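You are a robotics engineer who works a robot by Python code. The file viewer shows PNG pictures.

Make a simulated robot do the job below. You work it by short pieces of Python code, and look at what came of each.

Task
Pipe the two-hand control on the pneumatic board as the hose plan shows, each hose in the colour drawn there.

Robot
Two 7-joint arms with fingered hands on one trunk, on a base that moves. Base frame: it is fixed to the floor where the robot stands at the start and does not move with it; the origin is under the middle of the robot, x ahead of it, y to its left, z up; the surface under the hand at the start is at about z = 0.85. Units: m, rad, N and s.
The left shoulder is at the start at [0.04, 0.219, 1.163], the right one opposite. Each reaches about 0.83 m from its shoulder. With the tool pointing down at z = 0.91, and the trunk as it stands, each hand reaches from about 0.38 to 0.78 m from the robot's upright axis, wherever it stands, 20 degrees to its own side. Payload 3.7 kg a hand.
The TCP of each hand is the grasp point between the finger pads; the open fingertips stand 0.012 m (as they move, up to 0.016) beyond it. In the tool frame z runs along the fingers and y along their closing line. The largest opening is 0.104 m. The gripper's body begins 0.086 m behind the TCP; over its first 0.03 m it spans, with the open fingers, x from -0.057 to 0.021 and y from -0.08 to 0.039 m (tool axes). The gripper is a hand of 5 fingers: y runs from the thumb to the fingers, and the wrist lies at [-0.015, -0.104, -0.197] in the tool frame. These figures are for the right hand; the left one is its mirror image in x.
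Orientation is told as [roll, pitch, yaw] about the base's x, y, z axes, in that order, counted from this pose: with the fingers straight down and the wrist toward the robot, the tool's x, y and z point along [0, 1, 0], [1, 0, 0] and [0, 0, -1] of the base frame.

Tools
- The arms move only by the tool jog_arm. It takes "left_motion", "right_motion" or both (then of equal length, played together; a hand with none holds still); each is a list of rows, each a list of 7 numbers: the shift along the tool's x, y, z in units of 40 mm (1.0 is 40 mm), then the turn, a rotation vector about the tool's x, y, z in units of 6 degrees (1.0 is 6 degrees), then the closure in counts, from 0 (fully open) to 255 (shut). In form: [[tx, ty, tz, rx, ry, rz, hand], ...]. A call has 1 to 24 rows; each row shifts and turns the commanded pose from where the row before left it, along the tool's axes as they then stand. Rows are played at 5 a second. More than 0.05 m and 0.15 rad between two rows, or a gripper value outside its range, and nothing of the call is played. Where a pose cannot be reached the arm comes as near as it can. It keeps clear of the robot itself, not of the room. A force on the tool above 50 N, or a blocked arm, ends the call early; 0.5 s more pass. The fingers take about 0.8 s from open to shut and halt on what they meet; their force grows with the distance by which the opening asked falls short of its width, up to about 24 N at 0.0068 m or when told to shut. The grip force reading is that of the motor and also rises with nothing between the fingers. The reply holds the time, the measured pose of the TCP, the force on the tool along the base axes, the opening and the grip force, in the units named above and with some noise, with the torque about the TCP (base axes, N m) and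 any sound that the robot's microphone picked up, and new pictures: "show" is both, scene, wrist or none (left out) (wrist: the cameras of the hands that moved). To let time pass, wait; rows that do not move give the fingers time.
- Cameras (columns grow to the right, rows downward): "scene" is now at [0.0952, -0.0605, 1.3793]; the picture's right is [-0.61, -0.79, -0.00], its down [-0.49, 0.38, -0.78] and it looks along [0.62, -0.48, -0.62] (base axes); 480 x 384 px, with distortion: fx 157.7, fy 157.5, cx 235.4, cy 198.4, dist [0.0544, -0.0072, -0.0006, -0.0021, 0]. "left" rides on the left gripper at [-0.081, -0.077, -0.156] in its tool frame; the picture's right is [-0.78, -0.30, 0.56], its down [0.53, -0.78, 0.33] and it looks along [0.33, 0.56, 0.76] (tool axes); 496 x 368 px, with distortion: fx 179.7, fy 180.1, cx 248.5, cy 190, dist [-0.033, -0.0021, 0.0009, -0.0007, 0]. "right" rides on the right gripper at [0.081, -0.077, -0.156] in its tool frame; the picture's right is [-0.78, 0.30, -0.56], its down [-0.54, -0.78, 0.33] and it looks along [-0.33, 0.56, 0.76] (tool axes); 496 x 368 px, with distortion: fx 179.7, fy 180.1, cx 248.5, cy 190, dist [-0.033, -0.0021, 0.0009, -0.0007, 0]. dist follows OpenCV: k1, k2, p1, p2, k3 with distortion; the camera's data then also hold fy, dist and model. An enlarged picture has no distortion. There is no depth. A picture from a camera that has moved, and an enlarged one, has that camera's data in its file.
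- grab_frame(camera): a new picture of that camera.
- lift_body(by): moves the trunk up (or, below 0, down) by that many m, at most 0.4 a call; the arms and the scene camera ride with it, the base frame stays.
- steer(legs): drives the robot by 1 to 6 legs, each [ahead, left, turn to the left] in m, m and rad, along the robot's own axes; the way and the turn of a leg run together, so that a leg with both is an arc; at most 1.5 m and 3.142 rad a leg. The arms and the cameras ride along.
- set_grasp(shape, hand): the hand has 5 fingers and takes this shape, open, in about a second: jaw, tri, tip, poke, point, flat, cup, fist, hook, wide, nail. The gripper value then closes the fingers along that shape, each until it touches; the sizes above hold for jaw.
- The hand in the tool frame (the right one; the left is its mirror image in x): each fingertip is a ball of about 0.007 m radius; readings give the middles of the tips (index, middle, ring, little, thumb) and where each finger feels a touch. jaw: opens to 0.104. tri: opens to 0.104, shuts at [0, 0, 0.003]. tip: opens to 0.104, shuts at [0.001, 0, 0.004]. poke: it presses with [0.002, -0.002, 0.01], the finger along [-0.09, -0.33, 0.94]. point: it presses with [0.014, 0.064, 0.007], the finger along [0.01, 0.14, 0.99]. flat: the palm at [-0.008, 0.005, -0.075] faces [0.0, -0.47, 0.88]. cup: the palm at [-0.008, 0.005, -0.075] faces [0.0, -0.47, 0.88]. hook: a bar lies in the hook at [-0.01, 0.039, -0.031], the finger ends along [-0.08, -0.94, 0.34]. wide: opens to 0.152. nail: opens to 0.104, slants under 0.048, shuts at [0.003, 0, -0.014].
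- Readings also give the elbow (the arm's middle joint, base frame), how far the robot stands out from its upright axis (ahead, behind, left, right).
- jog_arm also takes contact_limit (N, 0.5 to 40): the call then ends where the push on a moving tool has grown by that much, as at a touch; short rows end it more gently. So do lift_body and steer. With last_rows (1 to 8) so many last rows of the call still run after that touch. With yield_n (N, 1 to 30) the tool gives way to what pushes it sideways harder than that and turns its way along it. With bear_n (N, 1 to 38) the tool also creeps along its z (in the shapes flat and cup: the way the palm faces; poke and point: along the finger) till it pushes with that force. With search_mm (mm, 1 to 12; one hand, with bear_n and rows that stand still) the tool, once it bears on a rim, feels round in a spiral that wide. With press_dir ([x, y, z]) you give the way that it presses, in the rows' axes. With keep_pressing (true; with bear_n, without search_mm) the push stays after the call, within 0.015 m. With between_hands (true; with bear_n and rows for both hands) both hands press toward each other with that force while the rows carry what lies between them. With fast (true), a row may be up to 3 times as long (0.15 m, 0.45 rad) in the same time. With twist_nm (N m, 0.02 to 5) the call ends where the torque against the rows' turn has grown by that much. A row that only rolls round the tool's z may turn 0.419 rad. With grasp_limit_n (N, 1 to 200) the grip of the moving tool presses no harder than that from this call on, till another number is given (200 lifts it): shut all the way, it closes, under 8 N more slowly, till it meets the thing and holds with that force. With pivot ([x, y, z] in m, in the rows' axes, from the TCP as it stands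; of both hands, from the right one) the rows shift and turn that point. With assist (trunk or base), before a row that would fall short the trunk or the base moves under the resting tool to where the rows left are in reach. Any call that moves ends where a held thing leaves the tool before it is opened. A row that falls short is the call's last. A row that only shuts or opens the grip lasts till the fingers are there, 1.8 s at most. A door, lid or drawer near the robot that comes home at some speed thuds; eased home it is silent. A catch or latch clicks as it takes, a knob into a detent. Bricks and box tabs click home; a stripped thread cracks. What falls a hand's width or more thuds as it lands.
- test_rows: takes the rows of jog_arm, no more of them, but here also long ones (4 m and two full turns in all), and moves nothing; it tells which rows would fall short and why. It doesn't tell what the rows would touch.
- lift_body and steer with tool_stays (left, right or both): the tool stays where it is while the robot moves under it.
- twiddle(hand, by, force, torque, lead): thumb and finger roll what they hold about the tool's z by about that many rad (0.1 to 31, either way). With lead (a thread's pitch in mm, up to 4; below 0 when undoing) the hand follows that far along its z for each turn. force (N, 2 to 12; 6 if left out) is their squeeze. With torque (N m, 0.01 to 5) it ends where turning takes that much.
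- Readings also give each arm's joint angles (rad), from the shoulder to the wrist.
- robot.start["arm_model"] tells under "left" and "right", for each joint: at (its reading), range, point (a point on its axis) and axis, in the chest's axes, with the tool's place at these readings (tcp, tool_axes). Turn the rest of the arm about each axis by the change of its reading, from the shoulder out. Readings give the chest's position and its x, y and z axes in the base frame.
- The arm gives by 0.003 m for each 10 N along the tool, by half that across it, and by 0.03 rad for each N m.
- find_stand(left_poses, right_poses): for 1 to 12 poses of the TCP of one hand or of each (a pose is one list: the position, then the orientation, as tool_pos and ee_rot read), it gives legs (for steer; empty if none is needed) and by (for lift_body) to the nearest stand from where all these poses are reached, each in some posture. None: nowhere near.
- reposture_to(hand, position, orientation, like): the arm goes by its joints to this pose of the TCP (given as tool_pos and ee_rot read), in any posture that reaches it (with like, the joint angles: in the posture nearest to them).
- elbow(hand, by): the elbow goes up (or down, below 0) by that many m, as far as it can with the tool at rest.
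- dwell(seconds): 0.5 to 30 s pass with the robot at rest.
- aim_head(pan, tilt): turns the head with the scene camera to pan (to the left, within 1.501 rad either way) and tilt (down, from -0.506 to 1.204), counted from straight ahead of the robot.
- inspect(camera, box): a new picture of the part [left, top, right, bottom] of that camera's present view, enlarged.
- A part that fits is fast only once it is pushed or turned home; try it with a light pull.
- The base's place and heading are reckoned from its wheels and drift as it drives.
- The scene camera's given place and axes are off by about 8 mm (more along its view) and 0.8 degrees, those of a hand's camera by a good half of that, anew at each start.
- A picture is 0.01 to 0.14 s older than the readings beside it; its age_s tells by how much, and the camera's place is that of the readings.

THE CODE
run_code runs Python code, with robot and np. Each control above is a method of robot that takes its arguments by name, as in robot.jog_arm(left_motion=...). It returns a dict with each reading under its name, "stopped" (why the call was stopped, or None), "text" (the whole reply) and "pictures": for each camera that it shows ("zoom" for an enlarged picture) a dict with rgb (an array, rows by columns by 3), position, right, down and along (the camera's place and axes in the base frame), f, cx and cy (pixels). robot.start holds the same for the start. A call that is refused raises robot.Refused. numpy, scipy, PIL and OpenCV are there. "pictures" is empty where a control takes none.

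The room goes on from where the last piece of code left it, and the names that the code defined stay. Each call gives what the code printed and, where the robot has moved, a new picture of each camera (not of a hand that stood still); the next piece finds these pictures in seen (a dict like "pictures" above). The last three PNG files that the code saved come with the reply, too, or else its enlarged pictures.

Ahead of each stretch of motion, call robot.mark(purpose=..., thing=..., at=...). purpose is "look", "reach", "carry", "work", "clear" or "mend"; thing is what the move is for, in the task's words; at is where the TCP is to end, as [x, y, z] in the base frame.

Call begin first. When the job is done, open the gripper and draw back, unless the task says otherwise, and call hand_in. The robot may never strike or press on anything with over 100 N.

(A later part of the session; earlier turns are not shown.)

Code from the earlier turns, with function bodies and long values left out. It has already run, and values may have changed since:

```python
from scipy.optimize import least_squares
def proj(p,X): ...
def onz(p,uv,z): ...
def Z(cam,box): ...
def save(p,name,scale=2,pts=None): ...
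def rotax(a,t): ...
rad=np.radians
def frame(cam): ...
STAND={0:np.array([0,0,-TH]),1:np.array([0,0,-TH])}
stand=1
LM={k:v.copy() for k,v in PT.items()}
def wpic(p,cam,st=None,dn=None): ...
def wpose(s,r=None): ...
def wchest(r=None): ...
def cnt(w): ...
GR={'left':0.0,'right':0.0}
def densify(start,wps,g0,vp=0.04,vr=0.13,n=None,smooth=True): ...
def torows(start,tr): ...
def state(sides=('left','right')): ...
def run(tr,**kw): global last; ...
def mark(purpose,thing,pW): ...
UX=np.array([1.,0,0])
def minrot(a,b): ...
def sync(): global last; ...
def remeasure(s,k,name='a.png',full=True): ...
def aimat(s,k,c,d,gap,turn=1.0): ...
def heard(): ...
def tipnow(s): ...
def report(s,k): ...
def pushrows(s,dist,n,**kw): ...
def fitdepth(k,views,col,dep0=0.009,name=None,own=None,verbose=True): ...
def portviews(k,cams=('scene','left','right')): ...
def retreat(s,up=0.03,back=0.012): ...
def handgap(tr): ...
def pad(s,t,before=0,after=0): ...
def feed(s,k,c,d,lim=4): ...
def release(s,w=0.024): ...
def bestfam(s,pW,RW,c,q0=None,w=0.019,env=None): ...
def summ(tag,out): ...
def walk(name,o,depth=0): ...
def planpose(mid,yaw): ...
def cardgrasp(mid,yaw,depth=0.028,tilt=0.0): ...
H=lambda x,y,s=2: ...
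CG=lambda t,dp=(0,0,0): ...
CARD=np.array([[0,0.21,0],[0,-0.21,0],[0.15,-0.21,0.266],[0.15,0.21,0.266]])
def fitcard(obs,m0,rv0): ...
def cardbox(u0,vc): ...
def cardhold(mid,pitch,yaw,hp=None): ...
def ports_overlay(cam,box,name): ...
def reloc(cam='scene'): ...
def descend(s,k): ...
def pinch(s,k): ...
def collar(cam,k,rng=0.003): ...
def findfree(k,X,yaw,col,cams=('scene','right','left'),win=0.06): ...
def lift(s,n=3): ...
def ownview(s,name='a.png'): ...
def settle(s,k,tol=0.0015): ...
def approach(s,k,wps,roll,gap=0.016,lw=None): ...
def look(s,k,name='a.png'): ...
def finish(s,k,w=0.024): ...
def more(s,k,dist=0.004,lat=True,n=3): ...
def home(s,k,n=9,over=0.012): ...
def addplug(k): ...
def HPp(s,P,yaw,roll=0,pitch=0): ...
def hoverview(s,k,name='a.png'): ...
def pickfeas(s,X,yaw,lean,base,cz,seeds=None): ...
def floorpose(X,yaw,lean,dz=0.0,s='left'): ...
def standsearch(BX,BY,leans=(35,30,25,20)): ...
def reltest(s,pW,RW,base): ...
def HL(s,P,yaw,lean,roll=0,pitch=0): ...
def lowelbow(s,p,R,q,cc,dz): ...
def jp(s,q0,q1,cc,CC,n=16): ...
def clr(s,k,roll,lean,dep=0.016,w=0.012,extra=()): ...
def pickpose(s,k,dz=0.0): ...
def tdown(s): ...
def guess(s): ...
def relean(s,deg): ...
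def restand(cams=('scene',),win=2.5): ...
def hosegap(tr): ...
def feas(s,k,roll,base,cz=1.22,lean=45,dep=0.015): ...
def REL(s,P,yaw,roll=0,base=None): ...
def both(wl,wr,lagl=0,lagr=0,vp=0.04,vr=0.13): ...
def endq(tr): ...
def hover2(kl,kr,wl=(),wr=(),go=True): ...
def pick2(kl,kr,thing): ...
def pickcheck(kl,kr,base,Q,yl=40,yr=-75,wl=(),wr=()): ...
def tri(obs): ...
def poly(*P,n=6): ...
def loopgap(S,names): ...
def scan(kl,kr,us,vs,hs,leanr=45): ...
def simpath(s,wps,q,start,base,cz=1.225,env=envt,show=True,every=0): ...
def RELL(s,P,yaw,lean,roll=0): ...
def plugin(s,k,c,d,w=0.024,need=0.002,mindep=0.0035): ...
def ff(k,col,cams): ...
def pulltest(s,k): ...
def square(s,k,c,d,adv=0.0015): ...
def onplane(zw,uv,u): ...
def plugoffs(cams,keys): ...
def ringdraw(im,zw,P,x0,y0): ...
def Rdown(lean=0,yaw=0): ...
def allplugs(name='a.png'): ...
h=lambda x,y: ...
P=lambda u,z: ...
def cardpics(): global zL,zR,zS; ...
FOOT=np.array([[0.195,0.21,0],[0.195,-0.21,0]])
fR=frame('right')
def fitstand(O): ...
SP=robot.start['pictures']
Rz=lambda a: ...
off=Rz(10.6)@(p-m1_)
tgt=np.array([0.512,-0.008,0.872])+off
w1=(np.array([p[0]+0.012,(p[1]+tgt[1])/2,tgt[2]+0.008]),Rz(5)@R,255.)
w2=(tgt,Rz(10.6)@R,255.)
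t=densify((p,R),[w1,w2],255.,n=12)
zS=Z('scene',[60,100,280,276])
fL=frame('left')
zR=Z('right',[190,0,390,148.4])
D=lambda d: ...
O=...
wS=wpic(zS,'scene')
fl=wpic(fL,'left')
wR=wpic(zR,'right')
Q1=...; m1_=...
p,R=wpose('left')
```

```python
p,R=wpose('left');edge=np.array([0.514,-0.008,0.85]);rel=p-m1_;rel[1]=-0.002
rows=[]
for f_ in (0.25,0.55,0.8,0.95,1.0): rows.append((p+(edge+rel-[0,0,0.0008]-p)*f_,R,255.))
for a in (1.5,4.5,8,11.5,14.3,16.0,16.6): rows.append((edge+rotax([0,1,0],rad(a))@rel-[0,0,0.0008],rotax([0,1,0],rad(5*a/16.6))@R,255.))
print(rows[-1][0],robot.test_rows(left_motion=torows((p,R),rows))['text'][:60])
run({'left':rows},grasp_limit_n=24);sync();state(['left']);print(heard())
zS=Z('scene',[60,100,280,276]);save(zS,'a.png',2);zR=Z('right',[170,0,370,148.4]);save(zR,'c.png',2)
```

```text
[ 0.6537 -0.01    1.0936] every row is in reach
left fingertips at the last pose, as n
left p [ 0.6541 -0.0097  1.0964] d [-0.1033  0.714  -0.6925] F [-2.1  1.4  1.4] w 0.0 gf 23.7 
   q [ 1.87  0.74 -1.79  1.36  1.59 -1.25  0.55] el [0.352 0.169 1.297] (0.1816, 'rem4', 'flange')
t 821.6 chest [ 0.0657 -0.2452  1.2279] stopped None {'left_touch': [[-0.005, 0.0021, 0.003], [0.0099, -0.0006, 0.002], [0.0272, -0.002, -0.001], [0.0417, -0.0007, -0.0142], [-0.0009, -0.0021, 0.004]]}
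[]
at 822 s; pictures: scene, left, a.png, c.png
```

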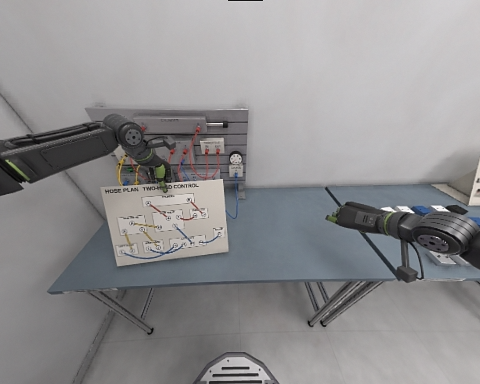

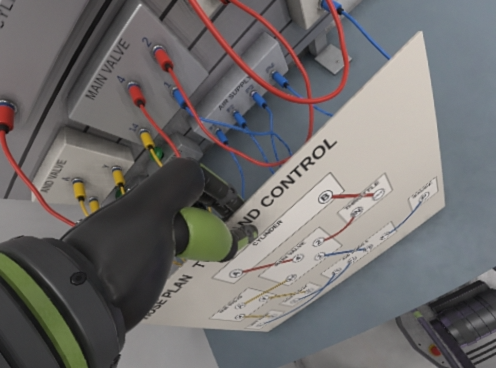

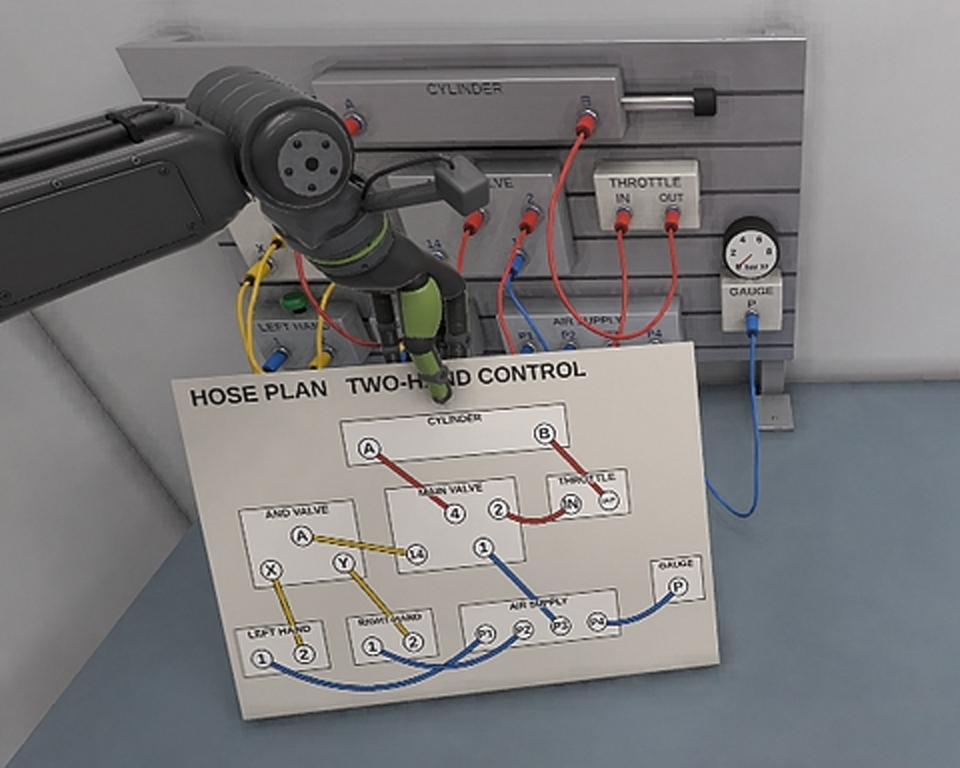

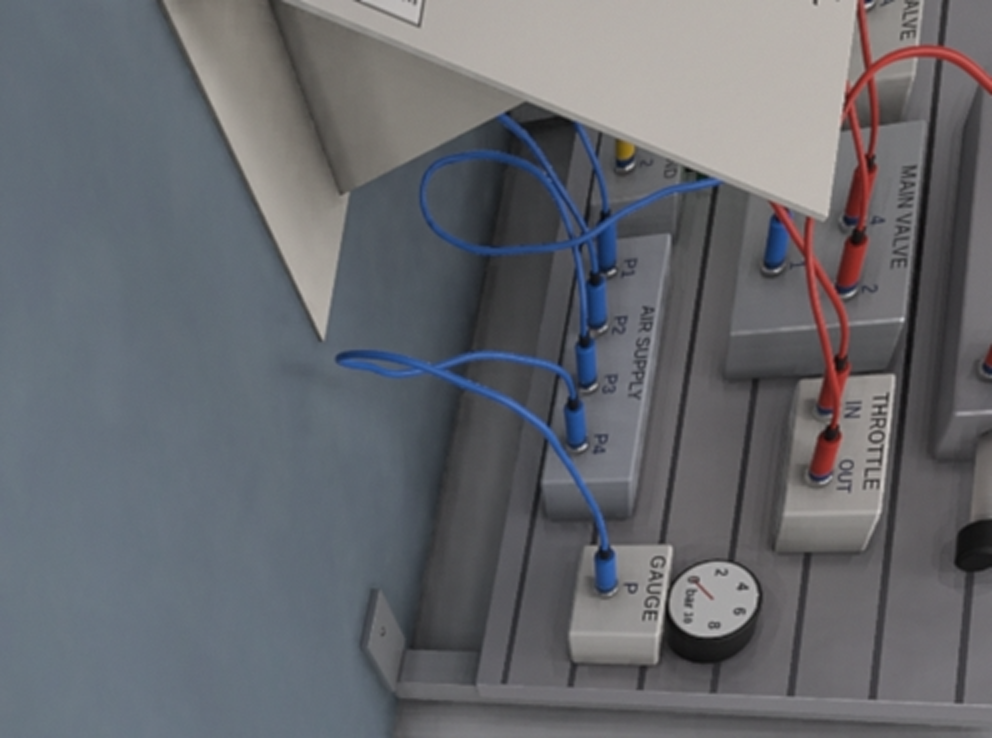

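```python
wS=wpic(zS,'scene');fl=wpic(frame('left'),'left');wR=wpic(zR,'right')
m2_,Q2=fitcard([(wS,0,H(243,719)),(wS,1,H(720,663)),(wS,2,H(693,342)),(wS,3,H(172,380)),(fl,2,(421,31)),(fl,1,(445,207)),(wR,2,H(826,217))],[0.514,0,0.85],[0,0,0.05])
print(np.round(m2_+np.vstack([CARD,FOOT])@Q2.T,3));print('foot rr',onz(wR,np.array(H(324,340)),0.853))
orig=np.array([0.537,-0.008,0.85])+np.vstack([CARD,FOOT]);print('corner shifts',np.round(np.linalg.norm(m2_+np.vstack([CARD,FOOT])@Q2.T-orig,axis=1),3))
```

```text
mid [ 0.5143 -0.0224  0.8511] roll,pitch,yaw [-0.1  0.4  5.2] rms px 0.9898869166943427
[[ 0.495  0.187  0.851]
 [ 0.533 -0.232  0.851]
 [ 0.685 -0.217  1.116]
 [ 0.647  0.201  1.116]
 [ 0.69   0.204  0.849]
 [ 0.727 -0.214  0.85 ]]
foot rr [ 0.7296 -0.2092  0.853 ]
corner shifts [0.044 0.014 0.003 0.04  0.042 0.006]
at 822 s; pictures: none, as the robot has not moved
```

```python
p,R=wpose('left');pz=p+[-0.0005,0,0.001]
mark('clear','hose plan stand',[0.52,0.06,1.24])
g=cnt(0.03)
run({'left':[(pz,R,g)]*3});sync();state(['left'])
rows=[(pz+[0.004,0,0.01],R,g),(pz+[0.009,0,0.025],R,g),(pz+[0.011,0,0.045],R,g),(pz+[0.004,0,0.068],R,g)]
rows+=densify(rows[-1][:2],[(np.array([0.60,0.02,1.20]),rotax([0,1,0],rad(-6))@R,cnt(0.06)),(np.array([0.50,0.10,1.22]),Rdown(0,0),0.0)],g,n=6)
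pr,Rr=wpose('right');rr=[(pr,Rr,GR['right'])]*4+densify((pr,Rr),[(pr+[-0.02,0,0.04],Rr,0.0)],GR['right'],n=6)
tr={'left':rows,'right':rr};t_=robot.test_rows(**{s_+'_motion':torows(wpose(s_),t) for s_,t in tr.items()})['text'];print(t_[:200])
if t_.startswith('every'): run(tr)
sync();state();print(heard())
zS=Z('scene',[60,90,280,266]);save(zS,'a.png',2);zR=Z('right',[150,0,400,185.5]);save(zR,'c.png',2)
```

```text
left p [ 0.6539 -0.0104  1.0944] d [-0.1021  0.7156 -0.691 ] F [-0.3  0.8 -0.1] w 0.0269 gf 0.0 
   q [ 1.87  0.74 -1.79  1.36  1.59 -1.25  0.56] el [0.352 0.168 1.297] (0.1819, 'rem4', 'flange')
t 822.7 chest [ 0.0656 -0.246   1.2279] stopped None {}
every row is in reach
left fingertips at the last pose, as now bent (base frame): [[0.454, -0.001, 1.217], [0.456, 0.016, 1.217], [0.458, 0.033, 1.22], [0.46, 0.048, 1.232], [0.409, 0.011, 1.218]]
rig
left p [0.499  0.1    1.2209] d [-0.0014  0.705  -0.7092] F [0.3 0.  0. ] w 0.0965 gf 0.1 
   q [ 2.26  1.34 -1.68  1.96  1.55 -1.52  0.64] el [0.19  0.277 1.281] (0.2881, 'wall', 'elbow')
right p [ 0.5082 -0.6214  1.0721] d [ 0.8941 -0.4478 -0.0037] F [-0.1 -0.5  0.8] w 0.0956 gf 0.0 
   q [ 2.03  1.67 -2.    2.2   1.34 -0.66 -0.78] el [ 0.082 -0.781  1.212] (0.2819, 'table', 'cam')
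t 825.3 chest [ 0.0655 -0.2459  1.2247] stopped None {}
[]
at 826 s; pictures: scene, right, left, a.png, c.png
```

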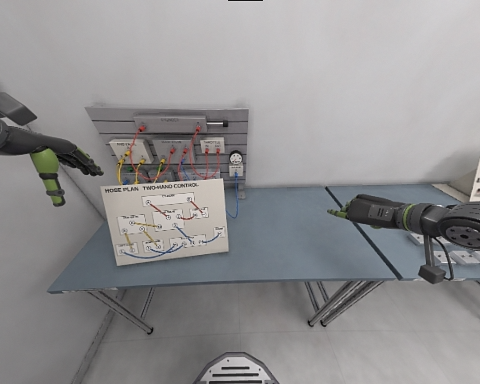

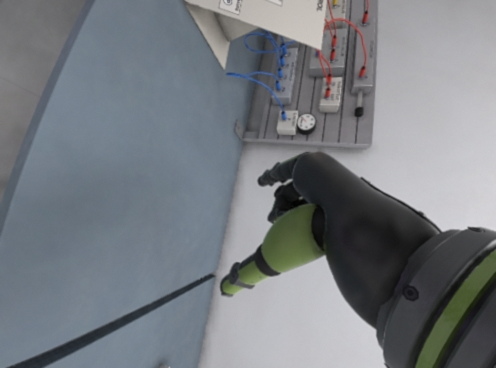

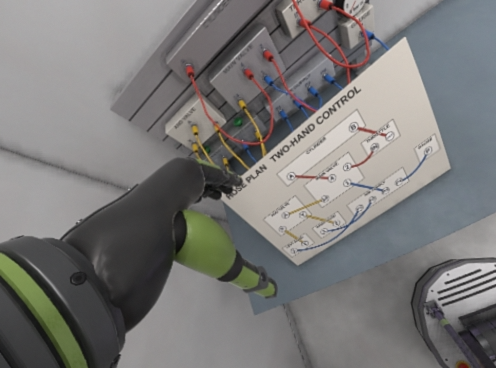

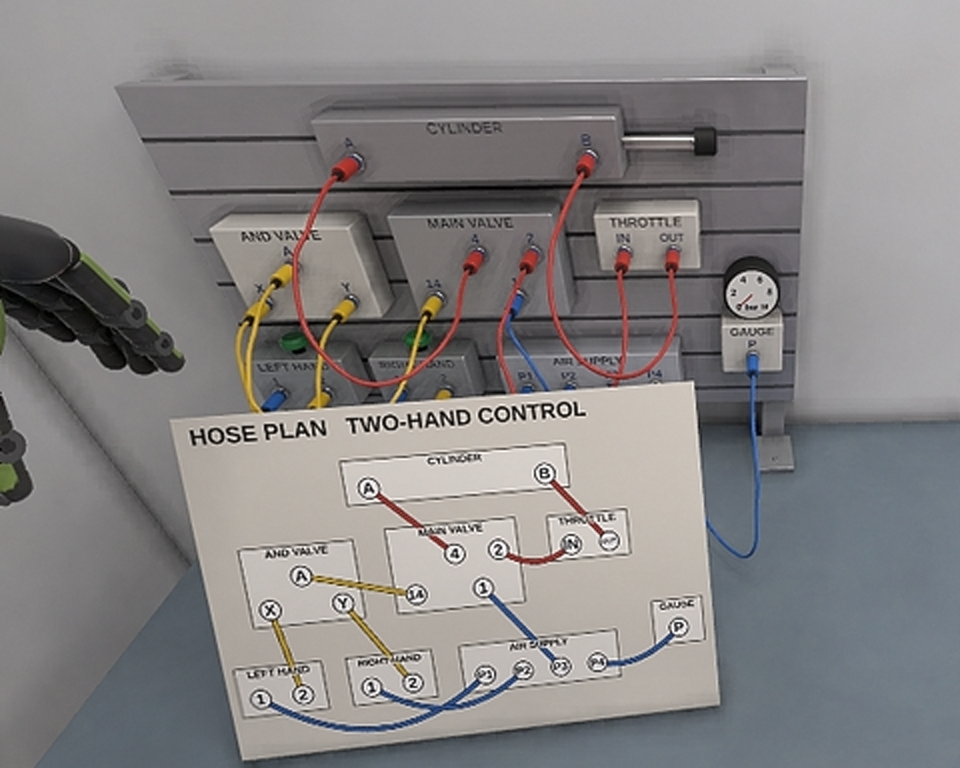

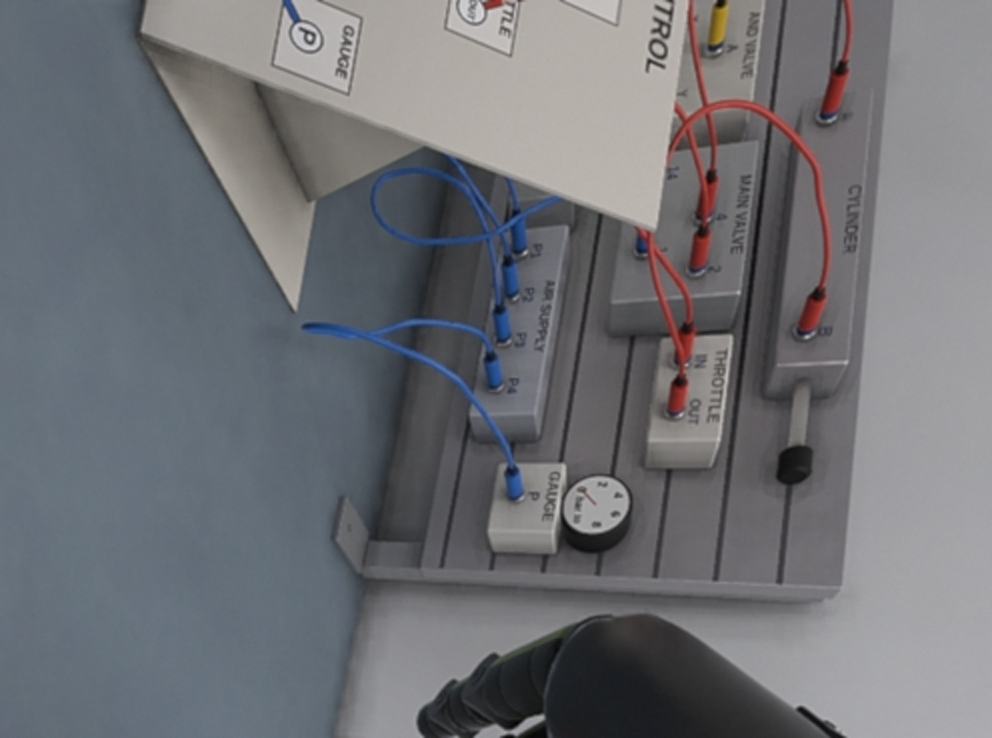

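```python
wS=wpic(zS,'scene');wR=wpic(zR,'right')
m3_,Q3=fitcard([(wS,0,H(242,760)),(wS,1,H(720,704)),(wS,2,H(693,381)),(wS,3,H(171,420)),(wR,2,H(655,230)),(wR,1,H(141,34))],[0.514,0,0.85],[0,0,0.05])
print('shift of front edge middle',np.round(m3_-[0.537,-0.008,0.85],3))
save(Z('left',[165,20,395,190.6]),'a.png',2.4)
```

```text
mid [ 0.5172 -0.021   0.851 ] roll,pitch,yaw [-0.3  0.7  5.4] rms px 1.1348423155139762
shift of front edge middle [-0.02  -0.013  0.001]
at 828 s; pictures: a.png
```

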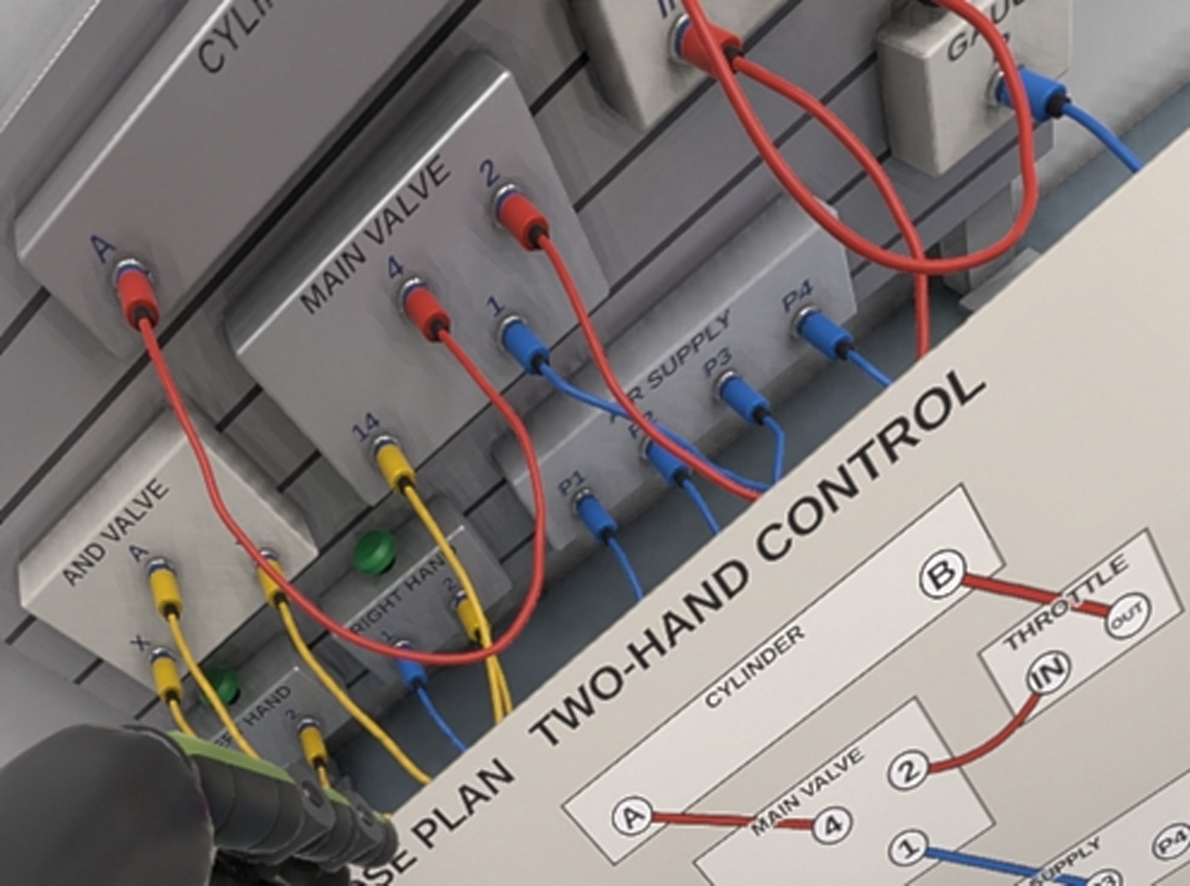

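Request:
hand_in()

```text
Handed in.
```

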